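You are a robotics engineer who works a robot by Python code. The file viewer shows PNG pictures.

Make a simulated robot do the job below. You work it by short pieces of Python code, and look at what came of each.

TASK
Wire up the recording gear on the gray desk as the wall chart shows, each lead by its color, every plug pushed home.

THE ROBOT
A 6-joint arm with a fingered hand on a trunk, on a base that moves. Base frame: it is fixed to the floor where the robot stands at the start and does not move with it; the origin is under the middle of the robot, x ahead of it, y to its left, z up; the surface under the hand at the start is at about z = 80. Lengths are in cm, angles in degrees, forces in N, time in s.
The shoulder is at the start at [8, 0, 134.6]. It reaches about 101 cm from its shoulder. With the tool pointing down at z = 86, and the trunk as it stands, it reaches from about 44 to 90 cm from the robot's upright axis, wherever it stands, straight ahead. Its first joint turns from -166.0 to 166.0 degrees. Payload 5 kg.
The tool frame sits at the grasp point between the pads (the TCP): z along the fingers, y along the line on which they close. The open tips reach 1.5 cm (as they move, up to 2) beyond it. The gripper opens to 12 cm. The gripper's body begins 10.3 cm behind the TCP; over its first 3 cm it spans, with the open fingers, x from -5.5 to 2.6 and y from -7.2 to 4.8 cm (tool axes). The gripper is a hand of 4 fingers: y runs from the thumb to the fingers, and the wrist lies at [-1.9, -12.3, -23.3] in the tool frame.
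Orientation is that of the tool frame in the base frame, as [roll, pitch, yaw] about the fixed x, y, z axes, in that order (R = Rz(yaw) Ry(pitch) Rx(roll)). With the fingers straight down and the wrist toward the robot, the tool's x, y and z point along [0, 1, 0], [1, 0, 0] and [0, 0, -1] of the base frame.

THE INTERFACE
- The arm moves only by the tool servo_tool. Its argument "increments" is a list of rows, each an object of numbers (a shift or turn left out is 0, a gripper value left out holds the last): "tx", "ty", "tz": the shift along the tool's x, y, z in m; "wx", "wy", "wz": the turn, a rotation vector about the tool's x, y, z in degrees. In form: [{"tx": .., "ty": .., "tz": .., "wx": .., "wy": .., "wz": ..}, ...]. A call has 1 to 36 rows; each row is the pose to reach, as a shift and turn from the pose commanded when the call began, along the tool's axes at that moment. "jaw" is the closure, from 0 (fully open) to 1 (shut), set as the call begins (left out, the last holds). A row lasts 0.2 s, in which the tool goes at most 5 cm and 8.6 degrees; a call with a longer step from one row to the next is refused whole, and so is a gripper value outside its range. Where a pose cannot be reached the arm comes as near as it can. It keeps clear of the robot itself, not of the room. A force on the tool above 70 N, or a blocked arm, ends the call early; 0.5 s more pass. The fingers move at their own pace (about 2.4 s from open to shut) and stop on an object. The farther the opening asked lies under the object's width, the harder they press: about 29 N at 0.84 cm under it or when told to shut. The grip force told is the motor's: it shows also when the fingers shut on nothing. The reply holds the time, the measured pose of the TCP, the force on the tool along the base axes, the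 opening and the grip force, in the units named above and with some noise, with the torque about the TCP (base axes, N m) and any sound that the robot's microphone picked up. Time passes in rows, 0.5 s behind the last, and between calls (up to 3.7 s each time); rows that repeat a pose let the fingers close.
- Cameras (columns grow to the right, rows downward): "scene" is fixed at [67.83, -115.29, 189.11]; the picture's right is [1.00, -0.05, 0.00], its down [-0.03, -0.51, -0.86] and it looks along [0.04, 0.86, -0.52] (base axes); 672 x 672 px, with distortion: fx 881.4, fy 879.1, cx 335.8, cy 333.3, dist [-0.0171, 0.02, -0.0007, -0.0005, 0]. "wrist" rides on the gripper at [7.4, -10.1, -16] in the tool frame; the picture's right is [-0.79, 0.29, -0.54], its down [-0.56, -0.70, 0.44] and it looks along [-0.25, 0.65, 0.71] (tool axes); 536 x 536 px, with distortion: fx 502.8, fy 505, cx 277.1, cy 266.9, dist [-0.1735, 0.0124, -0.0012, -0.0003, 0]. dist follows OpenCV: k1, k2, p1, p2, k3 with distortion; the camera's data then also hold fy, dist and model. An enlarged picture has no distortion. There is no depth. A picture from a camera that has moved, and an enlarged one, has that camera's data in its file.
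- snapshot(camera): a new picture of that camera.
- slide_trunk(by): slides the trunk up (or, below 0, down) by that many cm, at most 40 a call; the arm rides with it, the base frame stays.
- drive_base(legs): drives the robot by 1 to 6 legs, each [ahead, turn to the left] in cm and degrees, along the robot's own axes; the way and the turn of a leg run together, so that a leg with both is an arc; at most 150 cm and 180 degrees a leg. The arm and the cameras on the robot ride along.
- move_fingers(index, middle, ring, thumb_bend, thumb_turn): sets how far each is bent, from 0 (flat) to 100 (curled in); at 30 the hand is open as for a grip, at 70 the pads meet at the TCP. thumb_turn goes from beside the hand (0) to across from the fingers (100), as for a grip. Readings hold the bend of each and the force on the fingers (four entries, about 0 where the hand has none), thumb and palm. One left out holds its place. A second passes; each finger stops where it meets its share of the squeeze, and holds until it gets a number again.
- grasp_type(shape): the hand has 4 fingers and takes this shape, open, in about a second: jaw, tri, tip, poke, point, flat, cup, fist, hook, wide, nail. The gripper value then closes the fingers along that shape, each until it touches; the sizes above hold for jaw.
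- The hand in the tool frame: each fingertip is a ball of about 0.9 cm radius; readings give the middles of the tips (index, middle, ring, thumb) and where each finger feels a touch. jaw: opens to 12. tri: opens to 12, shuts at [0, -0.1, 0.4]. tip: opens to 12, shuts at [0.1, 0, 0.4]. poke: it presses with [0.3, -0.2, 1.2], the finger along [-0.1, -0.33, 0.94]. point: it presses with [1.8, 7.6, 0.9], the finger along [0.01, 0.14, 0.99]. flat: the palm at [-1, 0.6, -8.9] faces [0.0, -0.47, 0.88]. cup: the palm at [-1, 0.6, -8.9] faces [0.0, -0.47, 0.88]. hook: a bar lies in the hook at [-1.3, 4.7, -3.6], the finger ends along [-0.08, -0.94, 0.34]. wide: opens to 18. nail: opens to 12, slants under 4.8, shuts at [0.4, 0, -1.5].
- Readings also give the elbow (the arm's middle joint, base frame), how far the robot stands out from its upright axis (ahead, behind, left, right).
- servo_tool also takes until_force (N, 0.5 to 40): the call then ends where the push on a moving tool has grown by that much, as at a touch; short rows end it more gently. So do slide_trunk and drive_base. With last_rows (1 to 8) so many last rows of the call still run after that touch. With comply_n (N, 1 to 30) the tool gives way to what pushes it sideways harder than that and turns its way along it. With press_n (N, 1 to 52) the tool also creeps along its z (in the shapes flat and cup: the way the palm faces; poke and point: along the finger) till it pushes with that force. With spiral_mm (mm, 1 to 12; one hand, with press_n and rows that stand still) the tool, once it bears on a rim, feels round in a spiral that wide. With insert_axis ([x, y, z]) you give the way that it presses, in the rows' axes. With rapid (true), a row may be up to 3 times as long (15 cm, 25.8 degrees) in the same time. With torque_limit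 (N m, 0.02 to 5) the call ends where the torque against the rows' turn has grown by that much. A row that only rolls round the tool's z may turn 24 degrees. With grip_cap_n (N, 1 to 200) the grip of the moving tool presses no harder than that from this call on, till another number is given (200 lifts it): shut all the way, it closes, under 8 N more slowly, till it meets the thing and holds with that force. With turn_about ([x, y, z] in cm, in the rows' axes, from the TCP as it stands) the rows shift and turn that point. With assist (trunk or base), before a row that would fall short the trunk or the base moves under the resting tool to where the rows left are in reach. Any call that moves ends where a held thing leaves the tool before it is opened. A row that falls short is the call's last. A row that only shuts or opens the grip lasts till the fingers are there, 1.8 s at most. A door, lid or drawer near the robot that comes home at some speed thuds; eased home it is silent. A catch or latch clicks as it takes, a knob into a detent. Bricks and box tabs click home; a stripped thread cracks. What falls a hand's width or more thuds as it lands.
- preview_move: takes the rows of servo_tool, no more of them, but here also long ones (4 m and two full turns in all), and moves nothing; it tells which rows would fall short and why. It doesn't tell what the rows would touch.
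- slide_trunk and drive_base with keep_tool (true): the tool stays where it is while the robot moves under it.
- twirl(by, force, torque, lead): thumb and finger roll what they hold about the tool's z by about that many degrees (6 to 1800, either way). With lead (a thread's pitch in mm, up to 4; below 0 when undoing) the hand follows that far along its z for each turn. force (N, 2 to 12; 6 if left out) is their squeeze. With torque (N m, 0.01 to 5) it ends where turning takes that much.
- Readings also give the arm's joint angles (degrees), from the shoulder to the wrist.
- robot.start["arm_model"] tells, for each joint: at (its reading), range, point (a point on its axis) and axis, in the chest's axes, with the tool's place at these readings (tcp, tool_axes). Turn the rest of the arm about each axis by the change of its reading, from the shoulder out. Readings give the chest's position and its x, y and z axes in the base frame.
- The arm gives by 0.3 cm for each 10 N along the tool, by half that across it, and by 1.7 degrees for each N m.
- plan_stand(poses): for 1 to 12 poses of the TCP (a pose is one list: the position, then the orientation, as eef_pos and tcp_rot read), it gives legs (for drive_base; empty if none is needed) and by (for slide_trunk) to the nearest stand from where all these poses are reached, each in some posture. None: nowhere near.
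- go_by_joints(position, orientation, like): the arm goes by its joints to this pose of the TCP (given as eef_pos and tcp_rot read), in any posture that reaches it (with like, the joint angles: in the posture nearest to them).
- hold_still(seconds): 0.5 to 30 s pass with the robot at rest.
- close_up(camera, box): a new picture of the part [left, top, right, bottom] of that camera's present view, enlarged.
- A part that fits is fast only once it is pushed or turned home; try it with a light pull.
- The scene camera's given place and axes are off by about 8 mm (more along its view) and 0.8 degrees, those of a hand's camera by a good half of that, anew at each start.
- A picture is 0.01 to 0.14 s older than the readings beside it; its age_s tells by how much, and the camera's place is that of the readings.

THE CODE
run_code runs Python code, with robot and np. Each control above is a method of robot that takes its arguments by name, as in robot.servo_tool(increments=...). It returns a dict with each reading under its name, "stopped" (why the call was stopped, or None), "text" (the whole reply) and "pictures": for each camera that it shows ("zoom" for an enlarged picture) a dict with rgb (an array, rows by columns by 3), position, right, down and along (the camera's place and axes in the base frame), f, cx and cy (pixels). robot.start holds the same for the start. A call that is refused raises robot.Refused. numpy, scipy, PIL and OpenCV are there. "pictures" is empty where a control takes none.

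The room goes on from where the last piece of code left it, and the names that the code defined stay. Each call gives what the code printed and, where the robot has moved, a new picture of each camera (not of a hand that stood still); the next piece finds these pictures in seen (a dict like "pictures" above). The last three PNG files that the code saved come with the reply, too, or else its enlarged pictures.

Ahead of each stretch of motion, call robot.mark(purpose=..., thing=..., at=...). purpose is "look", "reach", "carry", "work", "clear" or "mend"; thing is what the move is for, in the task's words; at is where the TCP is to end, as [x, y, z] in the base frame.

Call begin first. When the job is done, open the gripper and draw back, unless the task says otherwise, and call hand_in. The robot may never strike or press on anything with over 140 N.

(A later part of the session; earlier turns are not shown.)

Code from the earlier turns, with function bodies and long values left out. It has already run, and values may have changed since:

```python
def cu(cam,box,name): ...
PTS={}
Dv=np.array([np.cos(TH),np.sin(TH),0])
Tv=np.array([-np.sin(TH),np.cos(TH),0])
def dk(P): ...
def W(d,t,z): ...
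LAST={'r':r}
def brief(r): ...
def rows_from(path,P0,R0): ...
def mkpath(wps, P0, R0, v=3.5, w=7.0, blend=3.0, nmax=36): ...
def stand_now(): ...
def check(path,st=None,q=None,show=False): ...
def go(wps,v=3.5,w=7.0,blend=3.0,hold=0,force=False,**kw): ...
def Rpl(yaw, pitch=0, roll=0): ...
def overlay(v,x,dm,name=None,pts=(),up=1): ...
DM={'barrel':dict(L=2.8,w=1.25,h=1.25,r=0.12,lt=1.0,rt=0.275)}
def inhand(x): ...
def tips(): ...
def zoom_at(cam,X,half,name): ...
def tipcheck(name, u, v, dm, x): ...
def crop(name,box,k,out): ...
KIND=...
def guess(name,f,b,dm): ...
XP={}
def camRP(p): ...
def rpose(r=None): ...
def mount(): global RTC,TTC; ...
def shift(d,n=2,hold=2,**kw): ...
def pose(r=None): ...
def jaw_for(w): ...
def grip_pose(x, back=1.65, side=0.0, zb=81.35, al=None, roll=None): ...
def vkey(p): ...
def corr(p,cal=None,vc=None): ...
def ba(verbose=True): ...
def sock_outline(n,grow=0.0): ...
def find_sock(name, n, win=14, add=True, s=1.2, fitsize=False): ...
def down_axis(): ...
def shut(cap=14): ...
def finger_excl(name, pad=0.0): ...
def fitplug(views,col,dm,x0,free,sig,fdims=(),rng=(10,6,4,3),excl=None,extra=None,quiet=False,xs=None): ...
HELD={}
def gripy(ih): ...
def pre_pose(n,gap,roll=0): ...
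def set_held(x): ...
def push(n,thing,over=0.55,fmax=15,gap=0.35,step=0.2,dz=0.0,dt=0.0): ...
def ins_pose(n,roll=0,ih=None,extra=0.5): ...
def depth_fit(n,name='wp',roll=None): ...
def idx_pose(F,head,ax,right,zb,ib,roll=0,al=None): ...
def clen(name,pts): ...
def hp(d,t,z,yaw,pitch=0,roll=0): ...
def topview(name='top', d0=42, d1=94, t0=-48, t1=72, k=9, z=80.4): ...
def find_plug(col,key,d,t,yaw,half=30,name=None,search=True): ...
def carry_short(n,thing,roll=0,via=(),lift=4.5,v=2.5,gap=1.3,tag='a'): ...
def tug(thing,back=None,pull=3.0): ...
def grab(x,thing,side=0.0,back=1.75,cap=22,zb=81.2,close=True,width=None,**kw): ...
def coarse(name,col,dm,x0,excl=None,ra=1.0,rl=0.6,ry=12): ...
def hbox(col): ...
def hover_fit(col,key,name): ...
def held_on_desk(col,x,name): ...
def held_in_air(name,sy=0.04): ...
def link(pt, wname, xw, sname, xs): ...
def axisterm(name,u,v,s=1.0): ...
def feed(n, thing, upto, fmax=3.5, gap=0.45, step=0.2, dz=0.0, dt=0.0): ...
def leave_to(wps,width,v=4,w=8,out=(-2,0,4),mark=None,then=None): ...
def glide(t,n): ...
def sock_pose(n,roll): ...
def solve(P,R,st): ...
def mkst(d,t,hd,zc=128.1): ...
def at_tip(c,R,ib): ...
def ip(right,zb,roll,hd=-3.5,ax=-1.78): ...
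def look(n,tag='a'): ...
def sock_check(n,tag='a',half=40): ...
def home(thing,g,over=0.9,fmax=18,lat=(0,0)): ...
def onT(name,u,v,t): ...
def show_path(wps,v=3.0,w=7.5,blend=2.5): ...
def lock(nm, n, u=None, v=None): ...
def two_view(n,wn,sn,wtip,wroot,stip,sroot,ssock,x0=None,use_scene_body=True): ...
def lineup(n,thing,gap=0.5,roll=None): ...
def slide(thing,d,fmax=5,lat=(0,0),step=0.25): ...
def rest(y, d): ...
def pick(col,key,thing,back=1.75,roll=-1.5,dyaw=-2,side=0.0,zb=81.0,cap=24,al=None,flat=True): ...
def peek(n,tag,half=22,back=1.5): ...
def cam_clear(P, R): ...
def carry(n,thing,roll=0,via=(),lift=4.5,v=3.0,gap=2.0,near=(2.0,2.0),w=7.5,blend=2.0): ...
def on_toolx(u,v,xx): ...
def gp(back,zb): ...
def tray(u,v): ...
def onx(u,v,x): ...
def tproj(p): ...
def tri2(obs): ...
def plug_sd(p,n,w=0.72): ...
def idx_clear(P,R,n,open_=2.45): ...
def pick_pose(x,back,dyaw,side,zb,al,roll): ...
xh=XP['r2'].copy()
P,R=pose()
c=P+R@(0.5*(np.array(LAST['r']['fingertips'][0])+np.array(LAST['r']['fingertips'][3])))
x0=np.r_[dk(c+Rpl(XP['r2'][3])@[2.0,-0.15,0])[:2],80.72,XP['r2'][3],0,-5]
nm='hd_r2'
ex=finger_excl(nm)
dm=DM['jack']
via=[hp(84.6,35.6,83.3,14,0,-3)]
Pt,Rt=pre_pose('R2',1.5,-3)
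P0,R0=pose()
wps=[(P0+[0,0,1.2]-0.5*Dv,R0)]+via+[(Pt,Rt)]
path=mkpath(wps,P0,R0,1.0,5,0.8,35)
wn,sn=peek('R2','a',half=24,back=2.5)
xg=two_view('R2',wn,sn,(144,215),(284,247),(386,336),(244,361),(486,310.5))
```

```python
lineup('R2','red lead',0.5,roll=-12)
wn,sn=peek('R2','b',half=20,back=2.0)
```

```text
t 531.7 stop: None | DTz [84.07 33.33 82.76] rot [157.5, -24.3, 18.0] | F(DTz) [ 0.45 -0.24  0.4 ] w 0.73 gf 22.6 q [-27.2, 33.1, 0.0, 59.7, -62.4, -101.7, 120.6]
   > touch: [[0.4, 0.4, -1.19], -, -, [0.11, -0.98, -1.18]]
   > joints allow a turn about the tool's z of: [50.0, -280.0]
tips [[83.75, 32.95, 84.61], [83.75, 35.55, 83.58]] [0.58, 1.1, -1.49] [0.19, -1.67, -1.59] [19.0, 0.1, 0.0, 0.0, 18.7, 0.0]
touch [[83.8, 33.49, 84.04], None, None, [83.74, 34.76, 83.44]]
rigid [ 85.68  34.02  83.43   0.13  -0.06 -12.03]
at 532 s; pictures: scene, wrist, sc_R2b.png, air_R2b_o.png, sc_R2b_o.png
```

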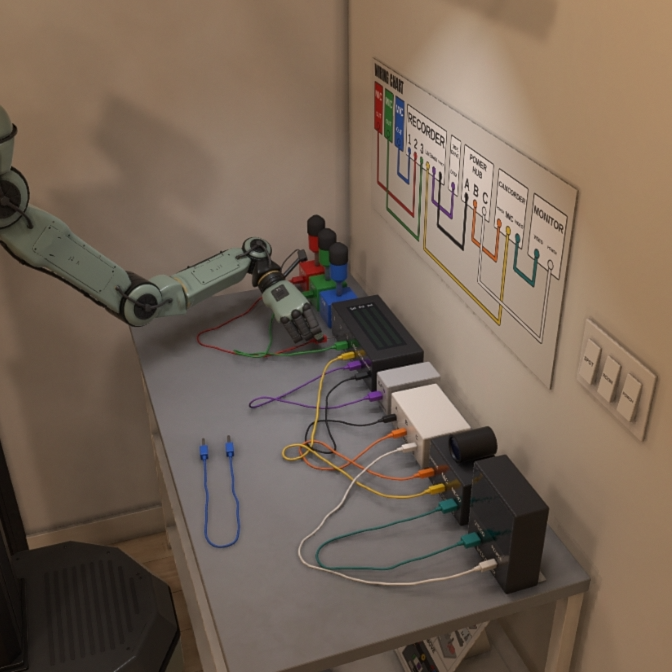

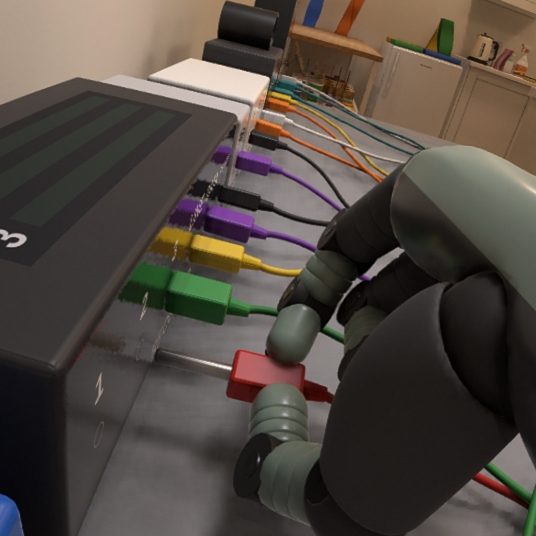

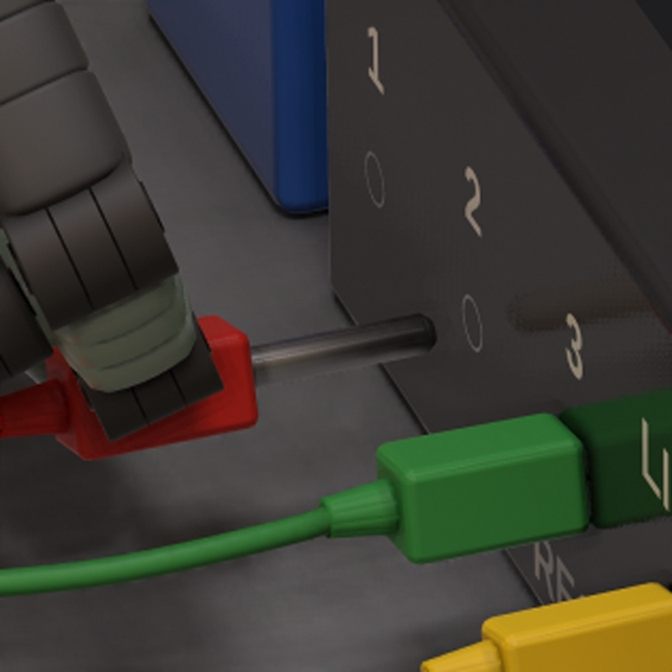

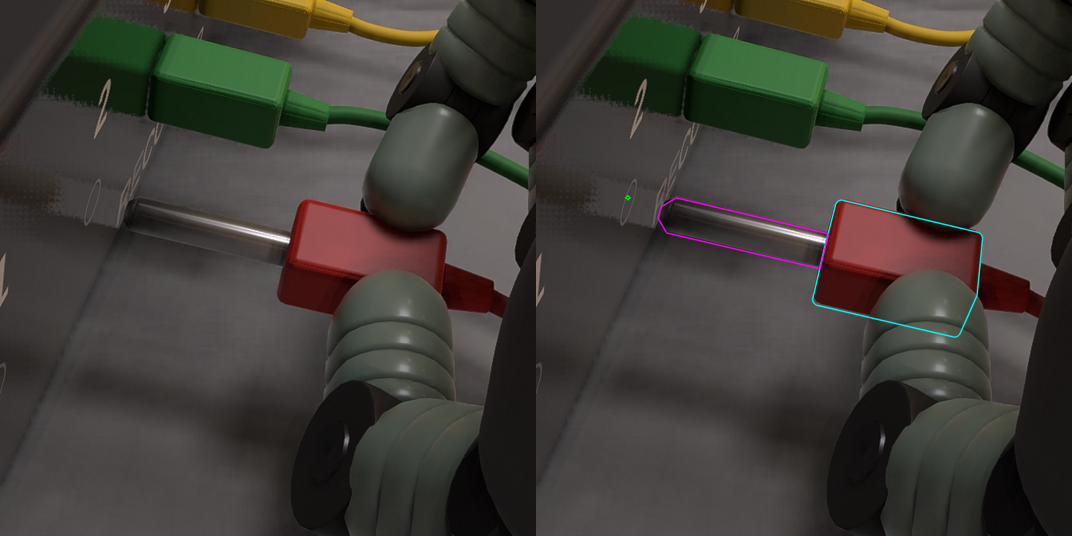

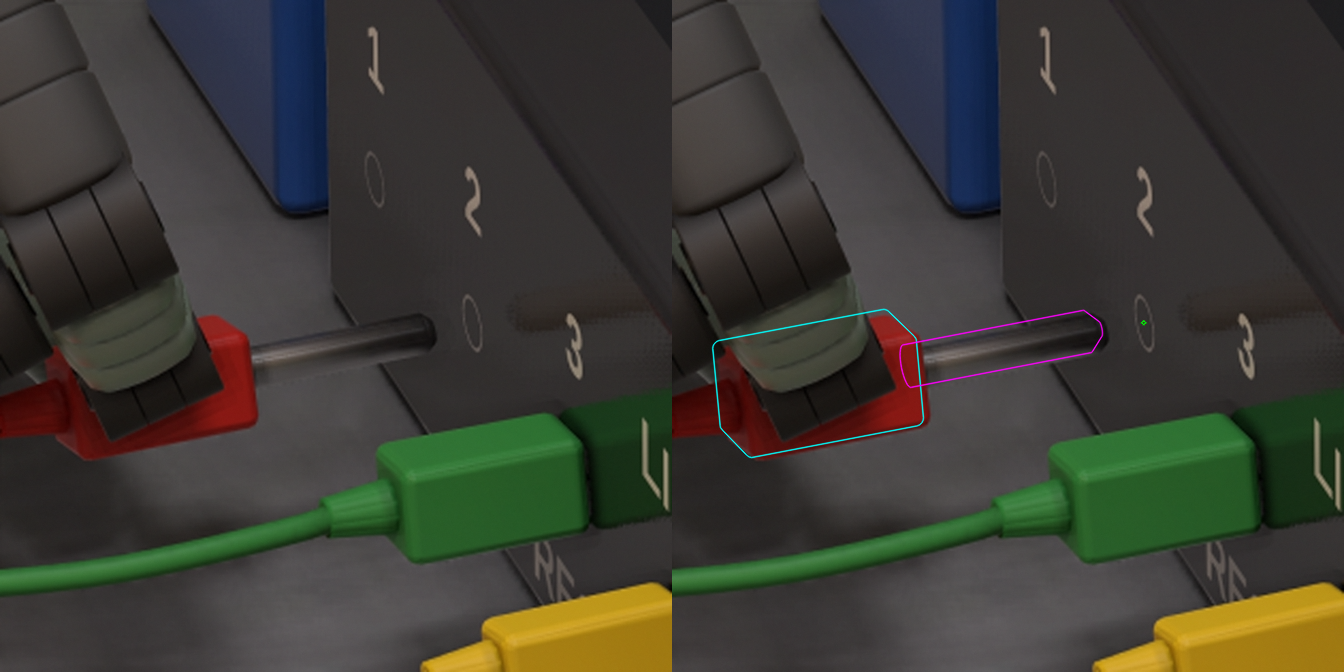

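```python
r=slide('red lead',2.9,fmax=4,lat=(-0.03,0.04),step=0.25)
wn,sn=peek('R2','c',half=20,back=2.0)
zoom_at('scene',W(89,48,96),45,'chk')
```

```text
t 534.1 stop: stopped in row 10: the force on the tool changed by as much as was asked; the commanded pose now lies on the row's line, as far along as the tool got | DTz [85.85 33.35 82.97] rot [157.5, -24.3, 18.0] | F(DTz) [1.92 0.47 0.1 ] w 0.69 gf 23.0 q [-26.4, 36.4, 0.0, 53.9, -62.0, -99.8, 122.4]
   > touch: [[0.35, 0.45, -1.22], -, -, [0.07, -0.99, -1.09]]
   > joints allow a turn about the tool's z of: [50.0, -290.0]
   > stopped in row 10: the force on the tool changed by as much as was asked; the commanded pose now lies on the row's line, as far along as the tool got
tips [[85.85, 32.89, 84.92], [85.7, 35.48, 83.81]] [0.74, 1.1, -1.5] [0.19, -1.67, -1.59] [18.9, 0.1, 0.1, 0.0, 19.0, 0.0]
touch [[85.69, 33.38, 84.3], None, None, [85.68, 34.66, 83.57]]
rigid [ 87.63  33.95  83.67   0.18  -0.07 -12.04] went 1.95
rigid [ 87.63  33.95  83.67   0.18  -0.07 -12.04]
at 534 s; pictures: scene, wrist, air_R2c_o.png, sc_R2c_o.png, chk.png
```

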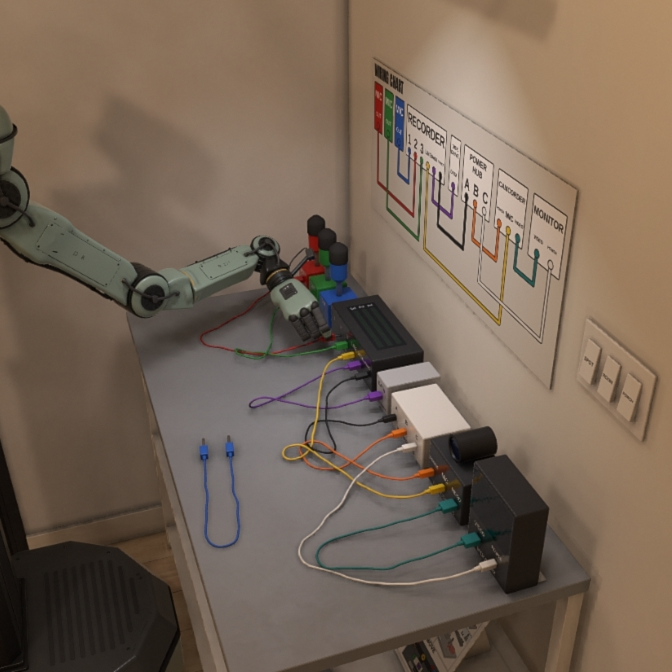

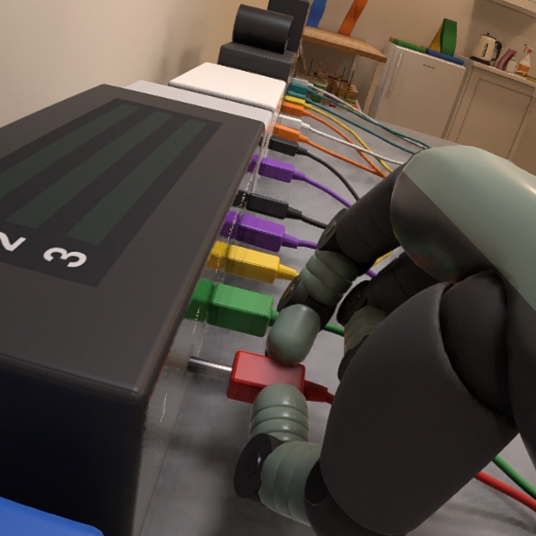

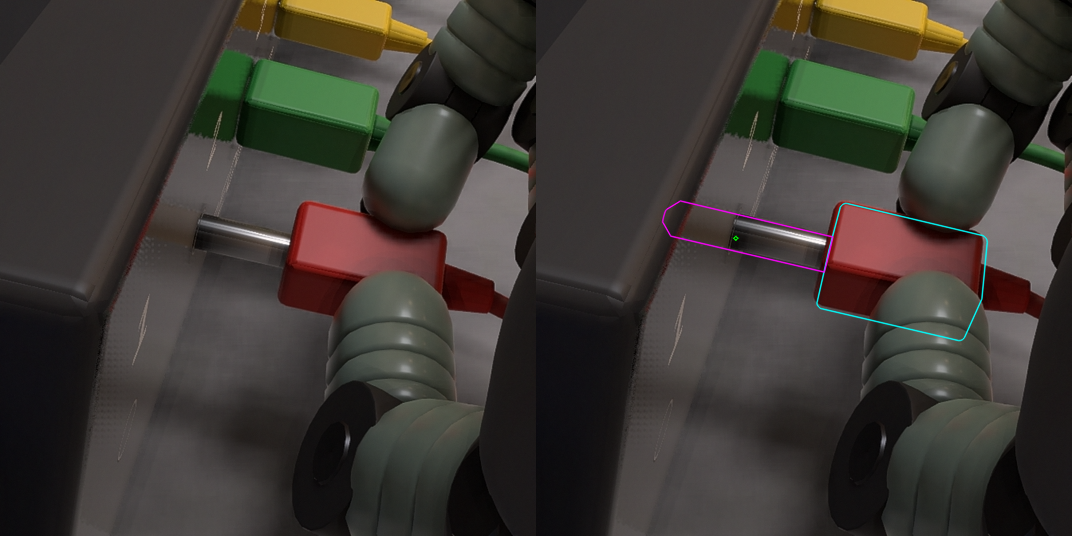

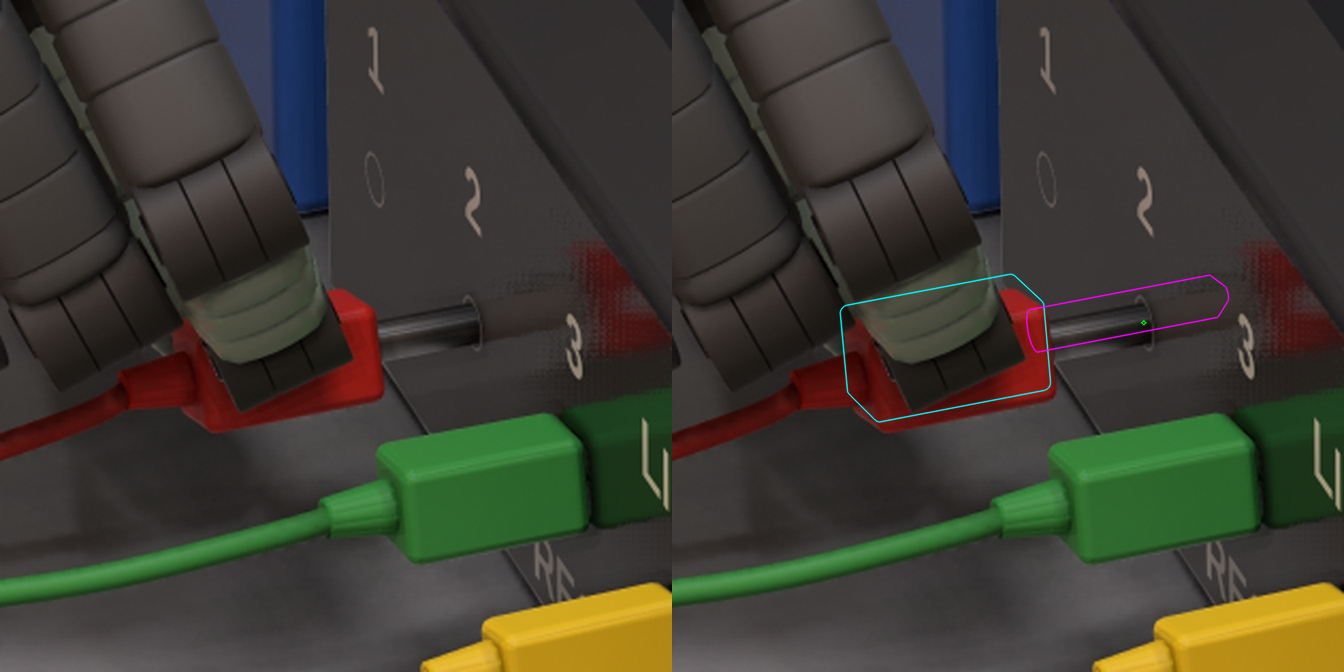

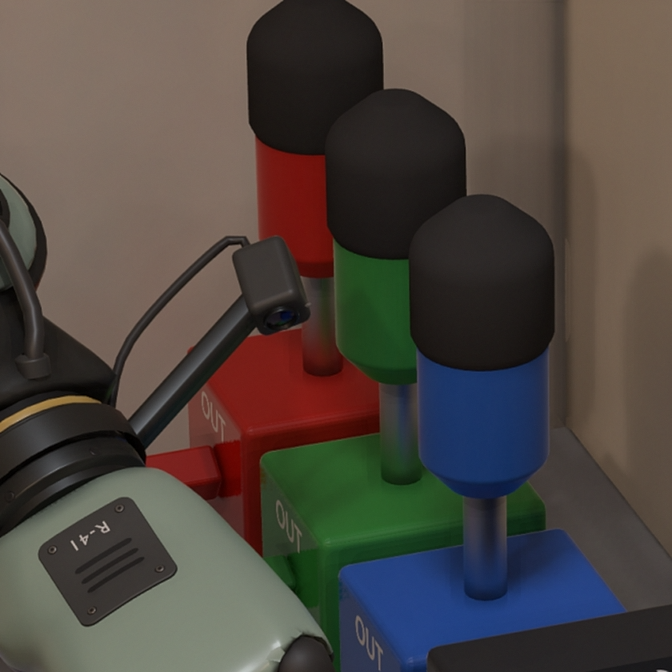

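```python
ok=home('red lead',1.67,over=1.0,fmax=16);print(ok)
if ok: r=tug('red lead')
zoom_at('scene',PTS['R2']-2*Dv,20,'chk')
x1=find_plug('blue','b1',51.2,7.2,80);x2=find_plug('blue','b2',56.2,6.4,80)
```

```text
t 537.7 stop: stopped in row 14: the force on the tool changed by as much as was asked; the commanded pose now lies on the row's line, as far along as the tool got | DTz [87.77 33.32 82.87] rot [157.5, -24.3, 17.9] | F(DTz) [-5.24  1.69  0.7 ] w 0.72 gf 22.9 q [-25.7, 40.3, 0.0, 46.5, -61.7, -97.5, 125.2]
   > touch: [[0.34, 0.49, -1.13], -, -, [-0.08, -0.94, -1.12]]
   > joints allow a turn about the tool's z of: [30.0, -270.0]
   > heard: snap
   > stopped in row 14: the force on the tool changed by as much as was asked; the commanded pose now lies on the row's line, as far along as the tool got
tips [[87.43, 32.79, 84.74], [87.31, 35.44, 83.73]] [0.57, 1.07, -1.53] [0.09, -1.73, -1.72] [21.2, 0.0, 0.1, 0.1, 21.6, 0.0]
touch [[87.45, 33.17, 84.11], None, None, [87.27, 34.48, 83.43]]
plug if rigid [ 89.37  33.8   83.54   0.17  -0.01 -12.16]
True
t 538.8 stop: None | DTz [87.63 33.42 82.99] rot [157.4, -24.1, 18.1] | F(DTz) [ 2.5   2.06 -1.3 ] w 0.72 gf 22.9 q [-25.7, 39.8, 0.0, 47.7, -61.7, -97.8, 124.5]
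   > mean force: [1.32, 2.76, -2.19]
   > touch: [[0.23, 0.44, -1.18], -, -, [0.05, -1.0, -1.11]]
   > joints allow a turn about the tool's z of: [30.0, -270.0]
fit [51.39  7.37 80.69 79.79  0.    0.  ] {} n [80] med 0.31 sd [0.01, 0.01, 0.33]
fit [56.37  6.52 80.69 78.93  0.    0.  ] {} n [80] med 0.48 sd [0.01, 0.01, 0.32]
at 539 s; pictures: scene, wrist, s_b1_o.png, s_b2.png, s_b2_o.png
```

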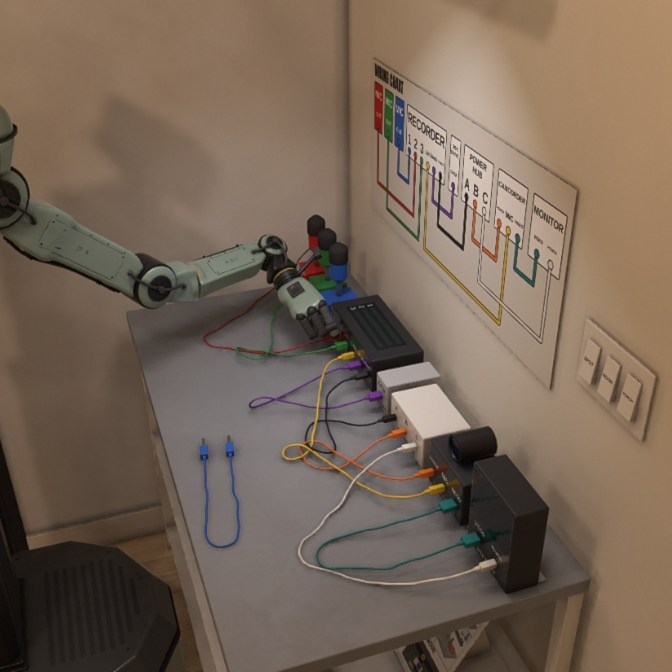

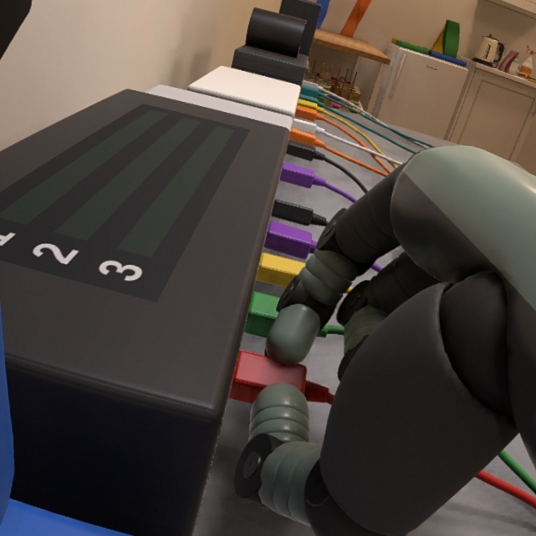

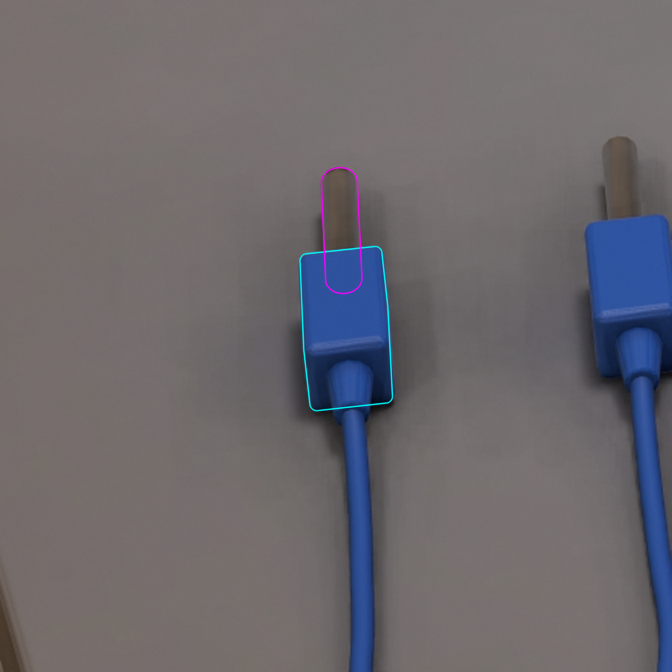

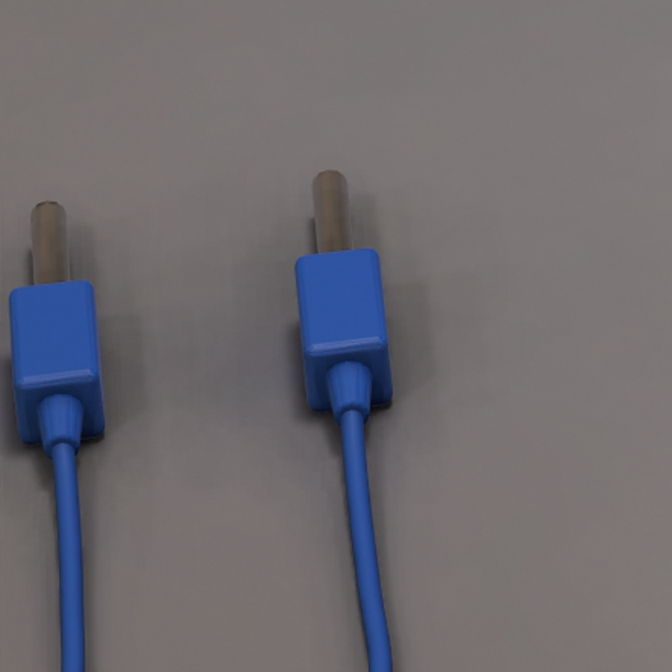

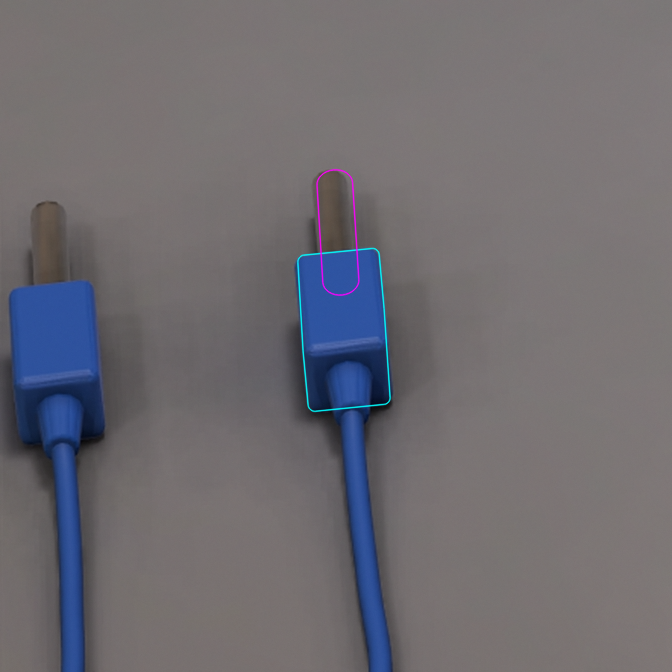

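```python
st=stand_now()
for d,t in((51,5.4),(56,12),(56,22),(62,25),(70,25),(56,35)):
    ok=[]
    for h in range(-120,200,10):
        P,R=grip_pose(np.array([d,t,80.7,h,0,0]),0,0,81.3,al=23,roll=-5)
        q,e,ps=solve(P,R,st)
        if e<0.1 and abs(q[4])<113.5: ok.append(h)
    print((d,t),ok)
for ro in(-11,):
    P,R=pick_pose(XP['b1'],2.0,2,-0.2,81.45,24,ro);q,e,ps=solve(P,R,st);print(q.round(0),e,[dk(p).round(0) for p in ps])
```

```text
(51, 5.4) [-40, -30, -20, -10, 0, 10, 20, 30, 40, 50, 60, 70, 80, 90, 100]
(56, 12) [-30, -20, -10, 0, 10, 20, 30, 40, 50, 60, 70, 80, 90, 100, 110, 120]
(56, 22) [-10, 0, 10, 20, 30, 40, 50, 60, 70, 80, 90, 100, 110, 120, 130]
(62, 25) [-10, 0, 10, 20, 30, 40, 50, 60, 70, 80, 90, 100, 110, 120, 130, 140]
(70, 25) [-20, -10, 0, 10, 20, 30, 40, 50, 60, 70, 80, 90, 100, 110, 120, 130, 140, 150]
(56, 35) [10, 20, 30, 40, 50, 60, 70, 80, 90, 100, 110, 120, 130, 140, 150]
[ 67.  -7. 115.  53. -96. -42.] 0.00016043955580833337 [array([ 22.,  27., 142.]), array([ 22.,  27., 132.]), array([21., 28., 91.]), array([26., 17., 91.]), array([34., -3., 98.]), array([39., -2., 93.])]
at 539 s; pictures: none, as the robot has not moved
```

```python
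Ph,Rh=pick_pose(XP['b1'],2.0,3,-0.2,83.8,24,-11)
P0,R0=pose();up=-R0[:,2]-(-R0[:,2]@Dv)*Dv;up/=np.linalg.norm(up)
w1=grip_pose(np.array([76,29,80.5,15,0,0]),0,0,90.0,roll=-15,al=24)
w2=grip_pose(np.array([61,15,80.5,58,0,0]),0,0,89.5,roll=-11,al=24)
wps=[w1,w2,(Ph+[0,0,3],Rh),(Ph,Rh)]
full=[(P0-3*Dv+2.5*up,R0)]+wps
show_path(full,v=4,w=8,blend=2.0)
path=mkpath(full,P0,R0,4,8,2.0,35);print([cam_clear(P,R)[0] for P,R in path[:5]])
Pg,Rg=pick_pose(XP['b1'],2.0,3,-0.2,81.3,24,-11)
pv=robot.preview_move(increments=rows_from(path+[(Pg,Rg)],P0,R0));print(pv['text'][:600])
```

```text
[86.8 33.5 83.5] [-26.  38.  52. -62. -99. 123.] 0.0 wr [77.7 53.6 98. ] cam [88.7 49.  96.5] el [ 47.  39. 102.]
[81.8 32.4 86.3] [ -27.   24.   81.  -62. -100.  105.] 0.0 wr [ 70.4  50.6 101.6] cam [81.9 47.6 99.8] el [40. 36. 96.]
[76.5 28.6 88.3] [-22.  10. 109. -53. -93.  86.] 0.01 wr [ 61.2  42.3 104.9] cam [ 73.1  42.5 102.7] el [32. 31. 92.]
[71.1 23.8 88.3] [-11.  -4. 126. -38. -80.  68.] 0.0 wr [ 53.1  32.7 105.4] cam [ 64.4  36.  103.1] el [23. 27. 91.]
[65.8 19.  88.1] [ 10. -14. 135.  -9. -68.  39.] 0.01 wr [ 46.3  22.4 105.6] cam [ 56.3  28.7 103.2] el [16. 28. 91.]
[60.4 14.1 87.7] [ 37. -15. 136.  26. -74.   2.] 0.0 wr [ 40.9  12.1 105.4] cam [ 48.9  20.8 103. ] el [16. 31. 91.]
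[54.8  9.  86.2] [ 58. -10. 129.  47. -91. -24.] 0.02 wr [ 36.4   2.5 104. ] cam [ 42.1  12.8 101.6] el [20. 30. 91.]
[51.3  5.7 83.3] [  67.   -5.  119.   54. -100.  -38.] 0.0 wr [ 34.   -3.4 101.1] cam [38.1  7.6 98.7] el [22. 27. 91.]
[51.3  5.7 82.3] [ 67.  -6. 118.  54. -99. -39.] 0.02 wr [ 34.   -3.4 100. ] cam [38.1  7.6 97.6] el [22. 27. 91.]
16
[np.float64(2.09), np.float64(4.01), np.float64(8.24), np.float64(12.86), np.float64(17.77)]
every row is in reach
fingertips at the last pose, as now bent (base frame): [[47.9, 20.6, 81.5], [46.4, 16.4, 85.4], [46.6, 14.1, 85.3], [45.3, 19.6, 81.0]]
at 539 s; pictures: scene, wrist
```

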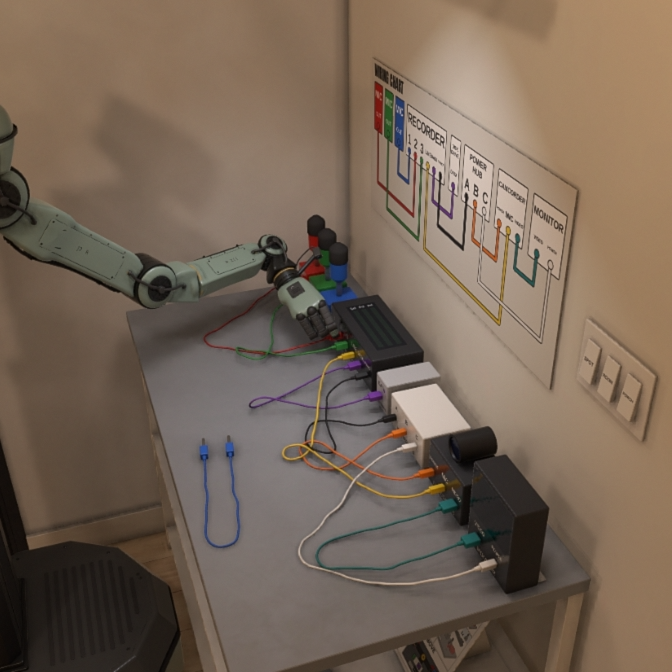

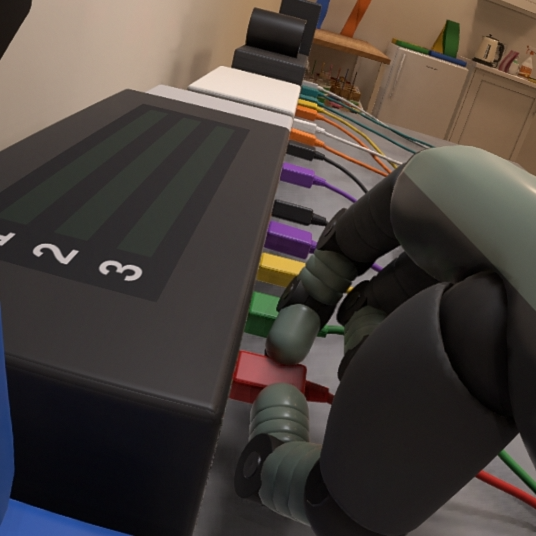

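```python
w1=grip_pose(np.array([77,25,80.5,14,0,0]),0,0,90.0,roll=-13,al=24)
w2=grip_pose(np.array([63,9,80.5,58,0,0]),0,0,89.5,roll=-9,al=24)
wps=[w1,w2,(Ph+[0,0,2.5],Rh),(Ph,Rh)]
P0,R0=pose();up=-R0[:,2]-(-R0[:,2]@Dv)*Dv;up/=np.linalg.norm(up)
robot.mark(purpose='clear',thing='red lead',at=[float(a) for a in P0-3*Dv+2.5*up])
r=brief(robot.servo_tool(increments=rows_from([(P0+0.05*Tv,R0),(P0+0.2*Tv,R0)],P0,R0),jaw=jaw_for(2.1)));tips()
P1,R1=pose();robot.mark(purpose='reach',thing='blue lead',at=[float(a) for a in Ph])
r=go([(P1-3*Dv+2.8*up,R1)]+wps,v=3.5,w=7,blend=1.8,jaw=jaw_for(2.35),hold=1);tips()
zoom_at('scene',PTS['R3']-2*Dv,32,'chk')
y=hover_fit('blue','b1','h_b1')
```

```text
t 540.5 stop: None | DTz [87.52 33.47 82.97] rot [157.5, -24.1, 17.9] | F(DTz) [0.77 0.81 1.1 ] w 2.17 gf 0.1 q [-25.8, 39.8, 0.0, 47.7, -61.7, -98.0, 124.6]
   > joints allow a turn about the tool's z of: [30.0, -270.0]
tips [[87.17, 32.11, 84.86], [87.5, 36.04, 83.57]] [0.43, 2.01, -1.36] [0.27, -2.13, -1.61] [0.0, 0.1, 0.1, 0.1, 0.0, 0.0]
t 544.8 stop: None | DTz [51.07  5.86 82.34] rot [167.4, -23.4, 104.7] | F(DTz) [-0.33  0.62  0.2 ] w 2.22 gf 0.1 q [67.3, -5.9, 0.0, 118.1, 54.1, -98.8, -39.4]
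   > joints allow a turn about the tool's z of: [90.0, -40.0]
tips [[52.75, 5.34, 84.12], [48.67, 5.62, 83.38]] [0.37, 2.08, -1.42] [0.19, -2.07, -1.6] [0.1, 0.0, 0.0, 0.0, 0.0, 0.0]
fit [51.39  7.42 80.69 80.45  0.    0.  ] {} n [53] med 0.36 sd [0.02, 0.01, 0.54]
moved by [-0.    0.05  0.    0.66  0.    0.  ]
at 545 s; pictures: scene, wrist, chk.png, h_b1.png, h_b1_o.png
```

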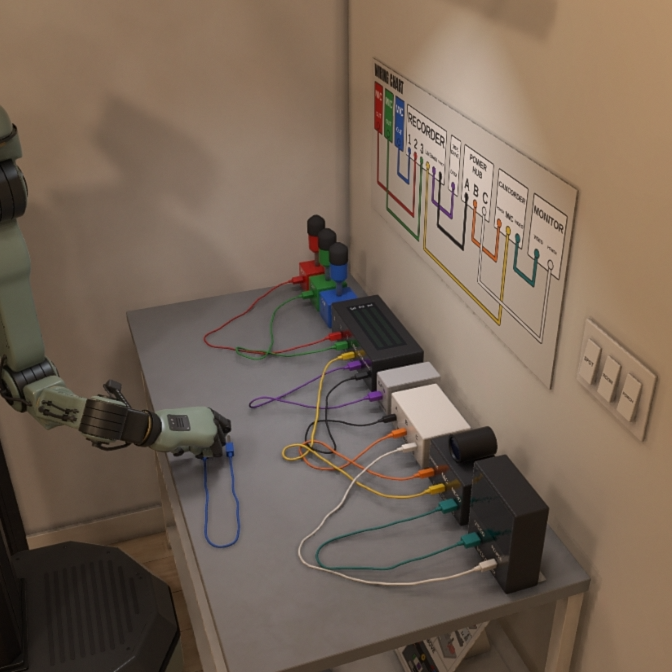

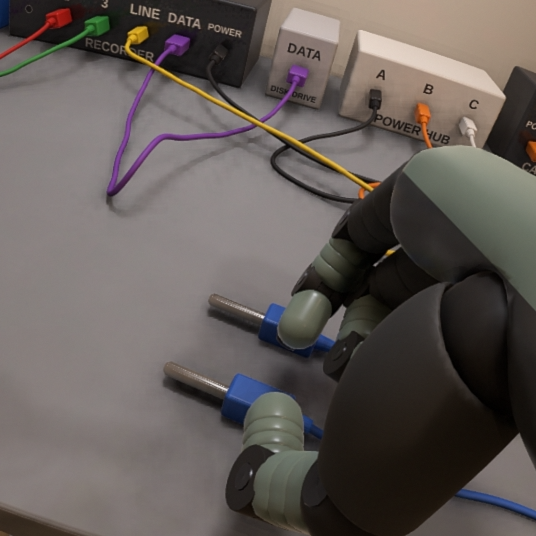

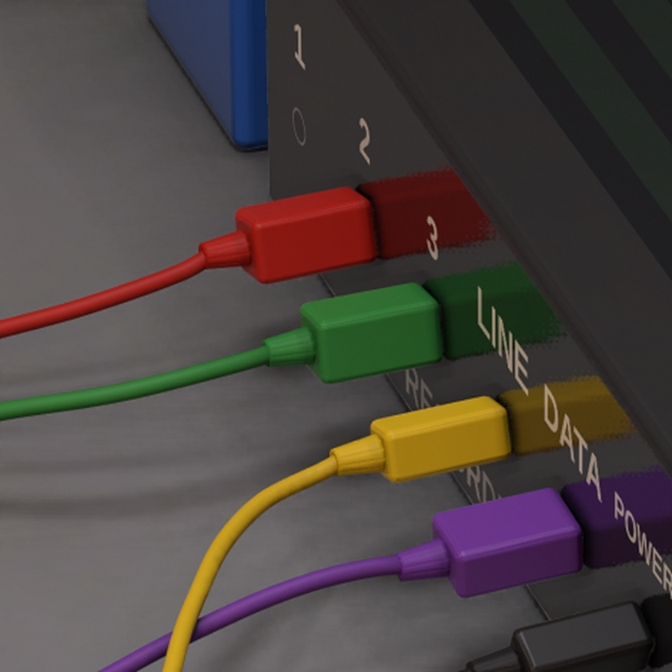

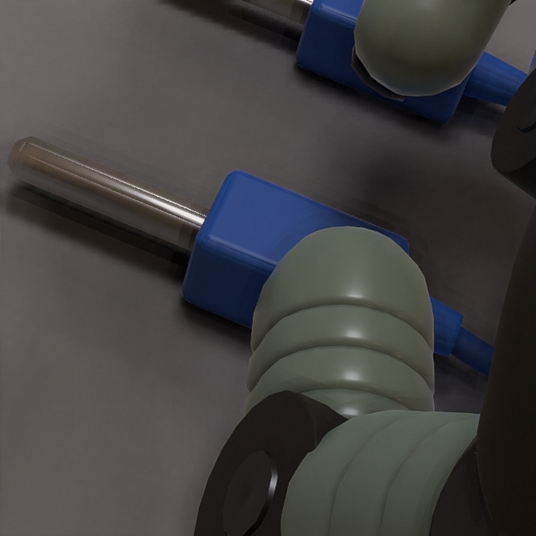

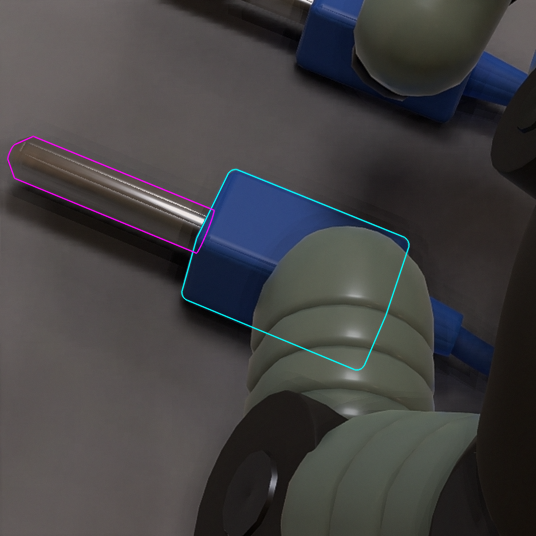

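```python
def pick_rolled(col,key,thing,back,dyaw,side,zb,al,roll,cap=23):
    x=XP[key];xh=x.copy();c=W(*xh[:3])+Rpl(xh[3])@[-back,-side,0];xh[:3]=dk(c);xh[3]+=dyaw
    grab(xh,thing,0,0,cap,zb,True,roll=roll,al=al)
    P,R=pose();c=P+R@(0.5*(np.array(LAST['r']['fingertips'][0])+np.array(LAST['r']['fingertips'][3])))
    x0=np.r_[dk(c+Rpl(x[3]+dyaw+3)@[back,-0.1,0])[:2],80.71,x[3]+dyaw+3,0,roll/4]
    nm='hd_'+key;cu('wrist',hbox(col),nm);ex=finger_excl(nm);dm=DM[KIND[col]]
    xg,_=fitplug([nm],col,dm,coarse(nm,col,dm,x0,ex),[0,1,2,3,4,5],[.5,.5,.05,6,1.5,5],rng=(10,6,4,3),excl=ex);overlay(nm,xg,dm)
    HELD.update(col=col,dm=dict(dm),ih=inhand(xg),pic=nm,ih0=inhand(xg));print('in hand',HELD['ih'][0],'hand heading',xh[3]);return xg
xg=pick_rolled('blue','b1','blue lead',2.0,3,-0.15,81.35,27,-10)
for n in('MB','R1'):
  for ro in(20,15,10,5,0,-5,-10,-15):
    Pi,Ri=ins_pose(n,ro,extra=0.4);q,e,ps=solve(Pi,Ri,stand_now());print(n,ro,cam_clear(Pi,Ri),idx_clear(Pi,Ri,'R2',2.0)[0][0],q.round(0),round(e,2),dk(ps[4]).round(1))
```

```text
t 546.4 stop: None | DTz [51.41  5.87 79.98] rot [169.4, -26.5, 105.0] | F(DTz) [-0.28 -0.23  2.1 ] w 2.28 gf 0.0 q [66.6, -4.5, 0.0, 112.4, 53.8, -99.0, -40.4]
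   > touch: [-, -, -, [-0.33, -2.47, -0.72]]
   > joints allow a turn about the tool's z of: [100.0, -40.0]
tips [[53.02, 5.32, 81.66], [48.86, 5.59, 81.17]] [0.37, 2.08, -1.42] [0.28, -2.11, -1.7] [0.0, 0.0, 0.0, 0.0, 2.1, 0.0]
touch [None, None, None, [48.68, 5.51, 79.98]]
t 548.8 stop: None | DTz [51.35  5.87 79.9 ] rot [169.4, -26.4, 105.0] | F(DTz) [-0.8  -1.95  2.3 ] w 0.84 gf 23.1 q [66.5, -4.6, 0.0, 112.3, 53.7, -98.8, -40.4]
   > mean force: [0.02, 0.05, 3.66]
   > touch: [[0.16, 0.58, -1.06], -, -, [0.02, -0.96, -1.03]]
   > joints allow a turn about the tool's z of: [100.0, -40.0]
tips [[52.35, 5.47, 81.55], [49.39, 5.54, 81.19]] [0.5, 1.35, -1.48] [0.32, -1.62, -1.72] [20.6, 0.0, 0.1, 0.0, 20.2, 0.0]
touch [[51.67, 5.44, 80.9], None, None, [50.16, 5.5, 80.56]]
fit [51.29  7.46 80.75 82.19 -1.29 -0.62] {} n [43] med 0.47 sd [0.04, 0.01, 0.05, 1.0, 0.94, 3.06]
in hand [ 1.89 -0.05 -0.12] hand heading 83.45106391753845
MB 20 (np.float64(4.28), array([ 86.9,  53.1, 101.7])) 4.83 [-28.  35.  68. -35. -92. 124.] 0.0 [ 75.1  54.6 104. ]
MB 15 (np.float64(3.82), array([ 86.9,  54.7, 101. ])) 5.11 [-30.  36.  64. -40. -92. 124.] 0.0 [ 75.1  56.4 103.2]
MB 10 (np.float64(3.7), array([ 86.9,  56.2, 100.3])) 5.47 [-31.  37.  60. -44. -93. 125.] 0.0 [ 75.1  58.1 102.3]
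MB 5 (np.float64(3.94), array([86.9, 57.6, 99.4])) 5.89 [-32.  39.  55. -49. -93. 126.] 0.0 [ 75.1  59.7 101.2]
MB 0 (np.float64(3.91), array([86.9, 58.9, 98.3])) 6.36 [-33.  41.  50. -53. -93. 127.] 0.01 [ 75.1  61.2 100. ]
MB -5 (np.float64(3.39), array([86.9, 60.2, 97.2])) 6.87 [-34.  43.  43. -57. -93. 129.] 0.0 [75.1 62.6 98.7]
MB -10 (np.float64(3.21), array([86.9, 61.3, 96. ])) 7.34 [-35.  46.  34. -61. -93. 132.] 0.01 [75.1 63.8 97.2]
MB -15 (np.float64(3.07), array([86.9, 62.3, 94.6])) 7.74 [-36.  53.  19. -64. -91. 139.] 0.02 [75.1 64.9 95.6]
R1 20 (np.float64(4.24), array([ 86.8,  44.9, 101.7])) -0.88 [-21.  29.  77. -34. -91. 116.] 0.0 [ 75.1  46.5 104. ]
R1 15 (np.float64(3.85), array([ 86.8,  46.5, 101. ])) -0.88 [-23.  30.  74. -39. -91. 116.] 0.0 [ 75.1  48.2 103.2]
R1 10 (np.float64(3.79), array([ 86.8,  48. , 100.3])) -0.88 [-24.  31.  71. -43. -91. 117.] 0.0 [ 75.1  49.9 102.3]
R1 5 (np.float64(4.09), array([86.8, 49.4, 99.4])) -0.71 [-25.  32.  68. -48. -92. 117.] 0.01 [ 75.1  51.5 101.2]
R1 0 (np.float64(3.82), array([86.8, 50.7, 98.3])) -0.42 [-27.  33.  64. -53. -92. 118.] 0.02 [ 75.1  53.  100. ]
R1 -5 (np.float64(3.37), array([86.8, 52. , 97.2])) -0.1 [-28.  34.  60. -57. -92. 119.] 0.0 [75.1 54.4 98.7]
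R1 -10 (np.float64(3.16), array([86.8, 53.1, 95.9])) 0.22 [-29.  35.  55. -62. -92. 121.] 0.0 [75.1 55.6 97.2]
R1 -15 (np.float64(3.07), array([86.8, 54.2, 94.6])) 0.53 [-30.  37.  49. -66. -92. 123.] 0.01 [75.1 56.8 95.6]
at 549 s; pictures: scene, wrist, hd_b1.png, hd_b1_o.png
```

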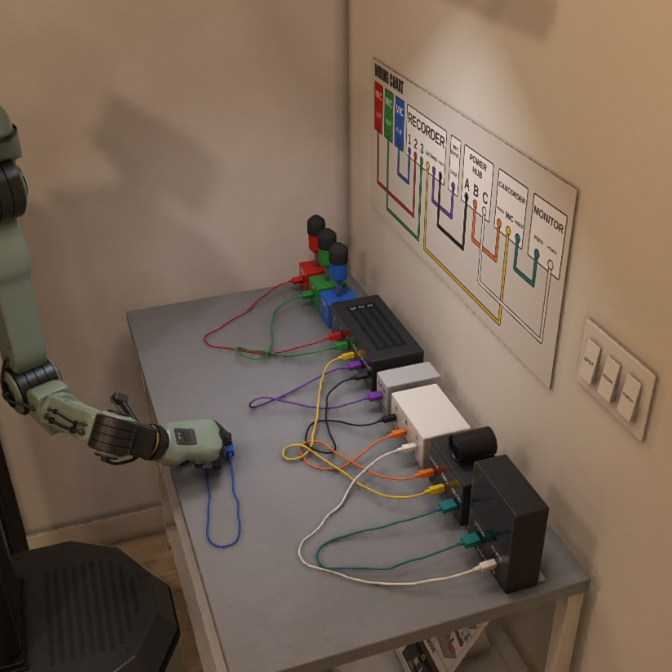

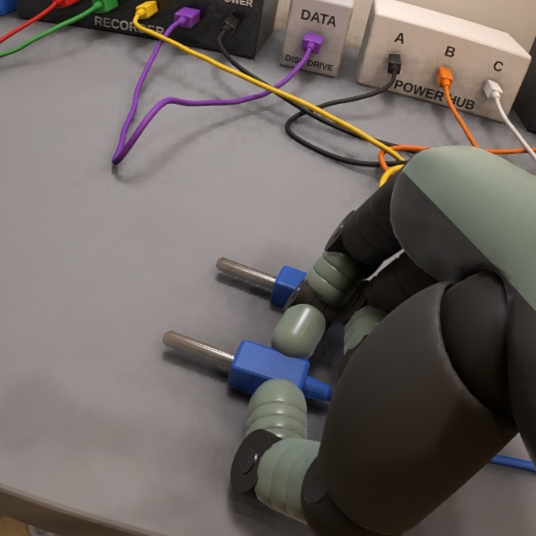

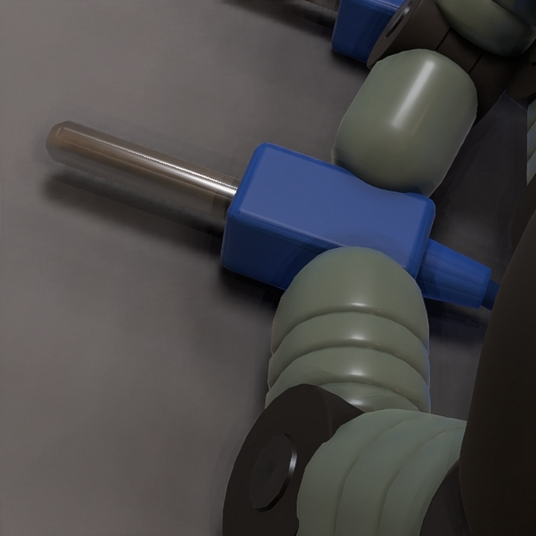

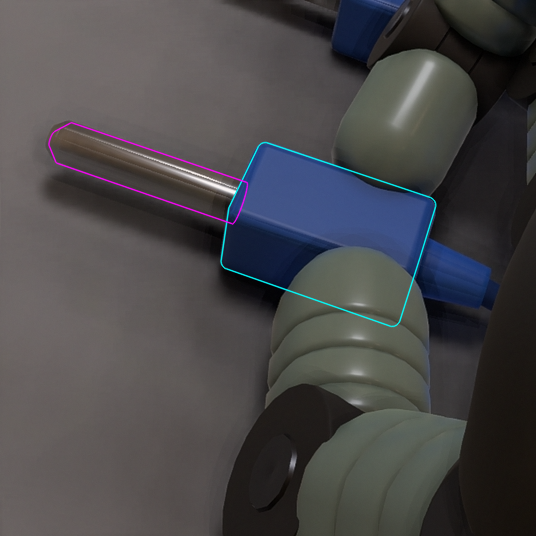

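```python
P0,R0=pose()
wps=[(P0+[0,0,3.5],R0),hp(55,20,86.5,72,0,3),hp(61,36,87,48,0,5)]
show_path(wps,v=3,w=6,blend=2.0)
path=mkpath(wps,P0,R0,3,6,2.0,35)
pv=robot.preview_move(increments=rows_from(path,P0,R0));print(pv['text'][:500])
```

```text
[51.3  5.8 80.6] [  67.   -5.  113.   54. -100.  -40.] 0.01 wr [34.6 -4.6 98.2] cam [38.5  6.7 96.3] el [22. 26. 91.]
[51.9  7.9 83.7] [  64.   -6.  121.   53. -100.  -32.] 0.0 wr [ 35.   -2.1 101.4] cam [39.2  9.1 99.5] el [21. 27. 91.]
[53.3 13.3 84.6] [ 56. -13. 129.  48. -94. -23.] 0.01 wr [ 36.2   4.3 102.6] cam [ 41.1  15.1 100.8] el [19. 31. 91.]
[54.8 18.6 85.5] [ 45. -19. 135.  41. -85. -12.] 0.02 wr [ 37.4  10.7 103.7] cam [ 43.2  21.1 101.9] el [15. 34. 92.]
[56.5 23.9 85.7] [ 26. -25. 140.  25. -72.   8.] 0.0 wr [ 38.4  18.3 104.1] cam [ 45.5  27.9 102.3] el [ 9. 33. 93.]
[58.2 29.3 85.8] [  2. -26. 141.  -0. -66.  39.] 0.01 wr [ 39.7  26.1 104.4] cam [ 48.   34.6 102.6] el [ 7. 28. 93.]
[59.8 34.  86. ] [-18. -22. 139. -21. -73.  64.] 0.01 wr [ 41.2  32.9 104.7] cam [ 50.5  40.4 102.8] el [11. 23. 93.]
[60.  34.7 86. ] [-20. -21. 138. -23. -75.  67.] 0.0 wr [ 41.4  34.  104.7] cam [ 50.8  41.3 102.9] el [11. 23. 92.]
14
would fall short: row 8, 9, 10, 11, 12, 13, 14 (row 8: the arm would meet the robot's body; short by 3.0 cm and 4.0 degrees; no clear posture reaches the last pose from here; it does with the base -10.0 cm ahead and 0.0 to the left; it does with the tool turned by [5.0, 12.0, 7.0] degrees about the base axes; with assist the robot looks for a place from which the rows are in reach)
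fingertips at the last pose, as now bent (base frame): [[48.5, 49.9, 87.6], [45.2, 47.1, 91.5], [44.0, 45.0, 91.2],
at 549 s; pictures: scene, wrist
```

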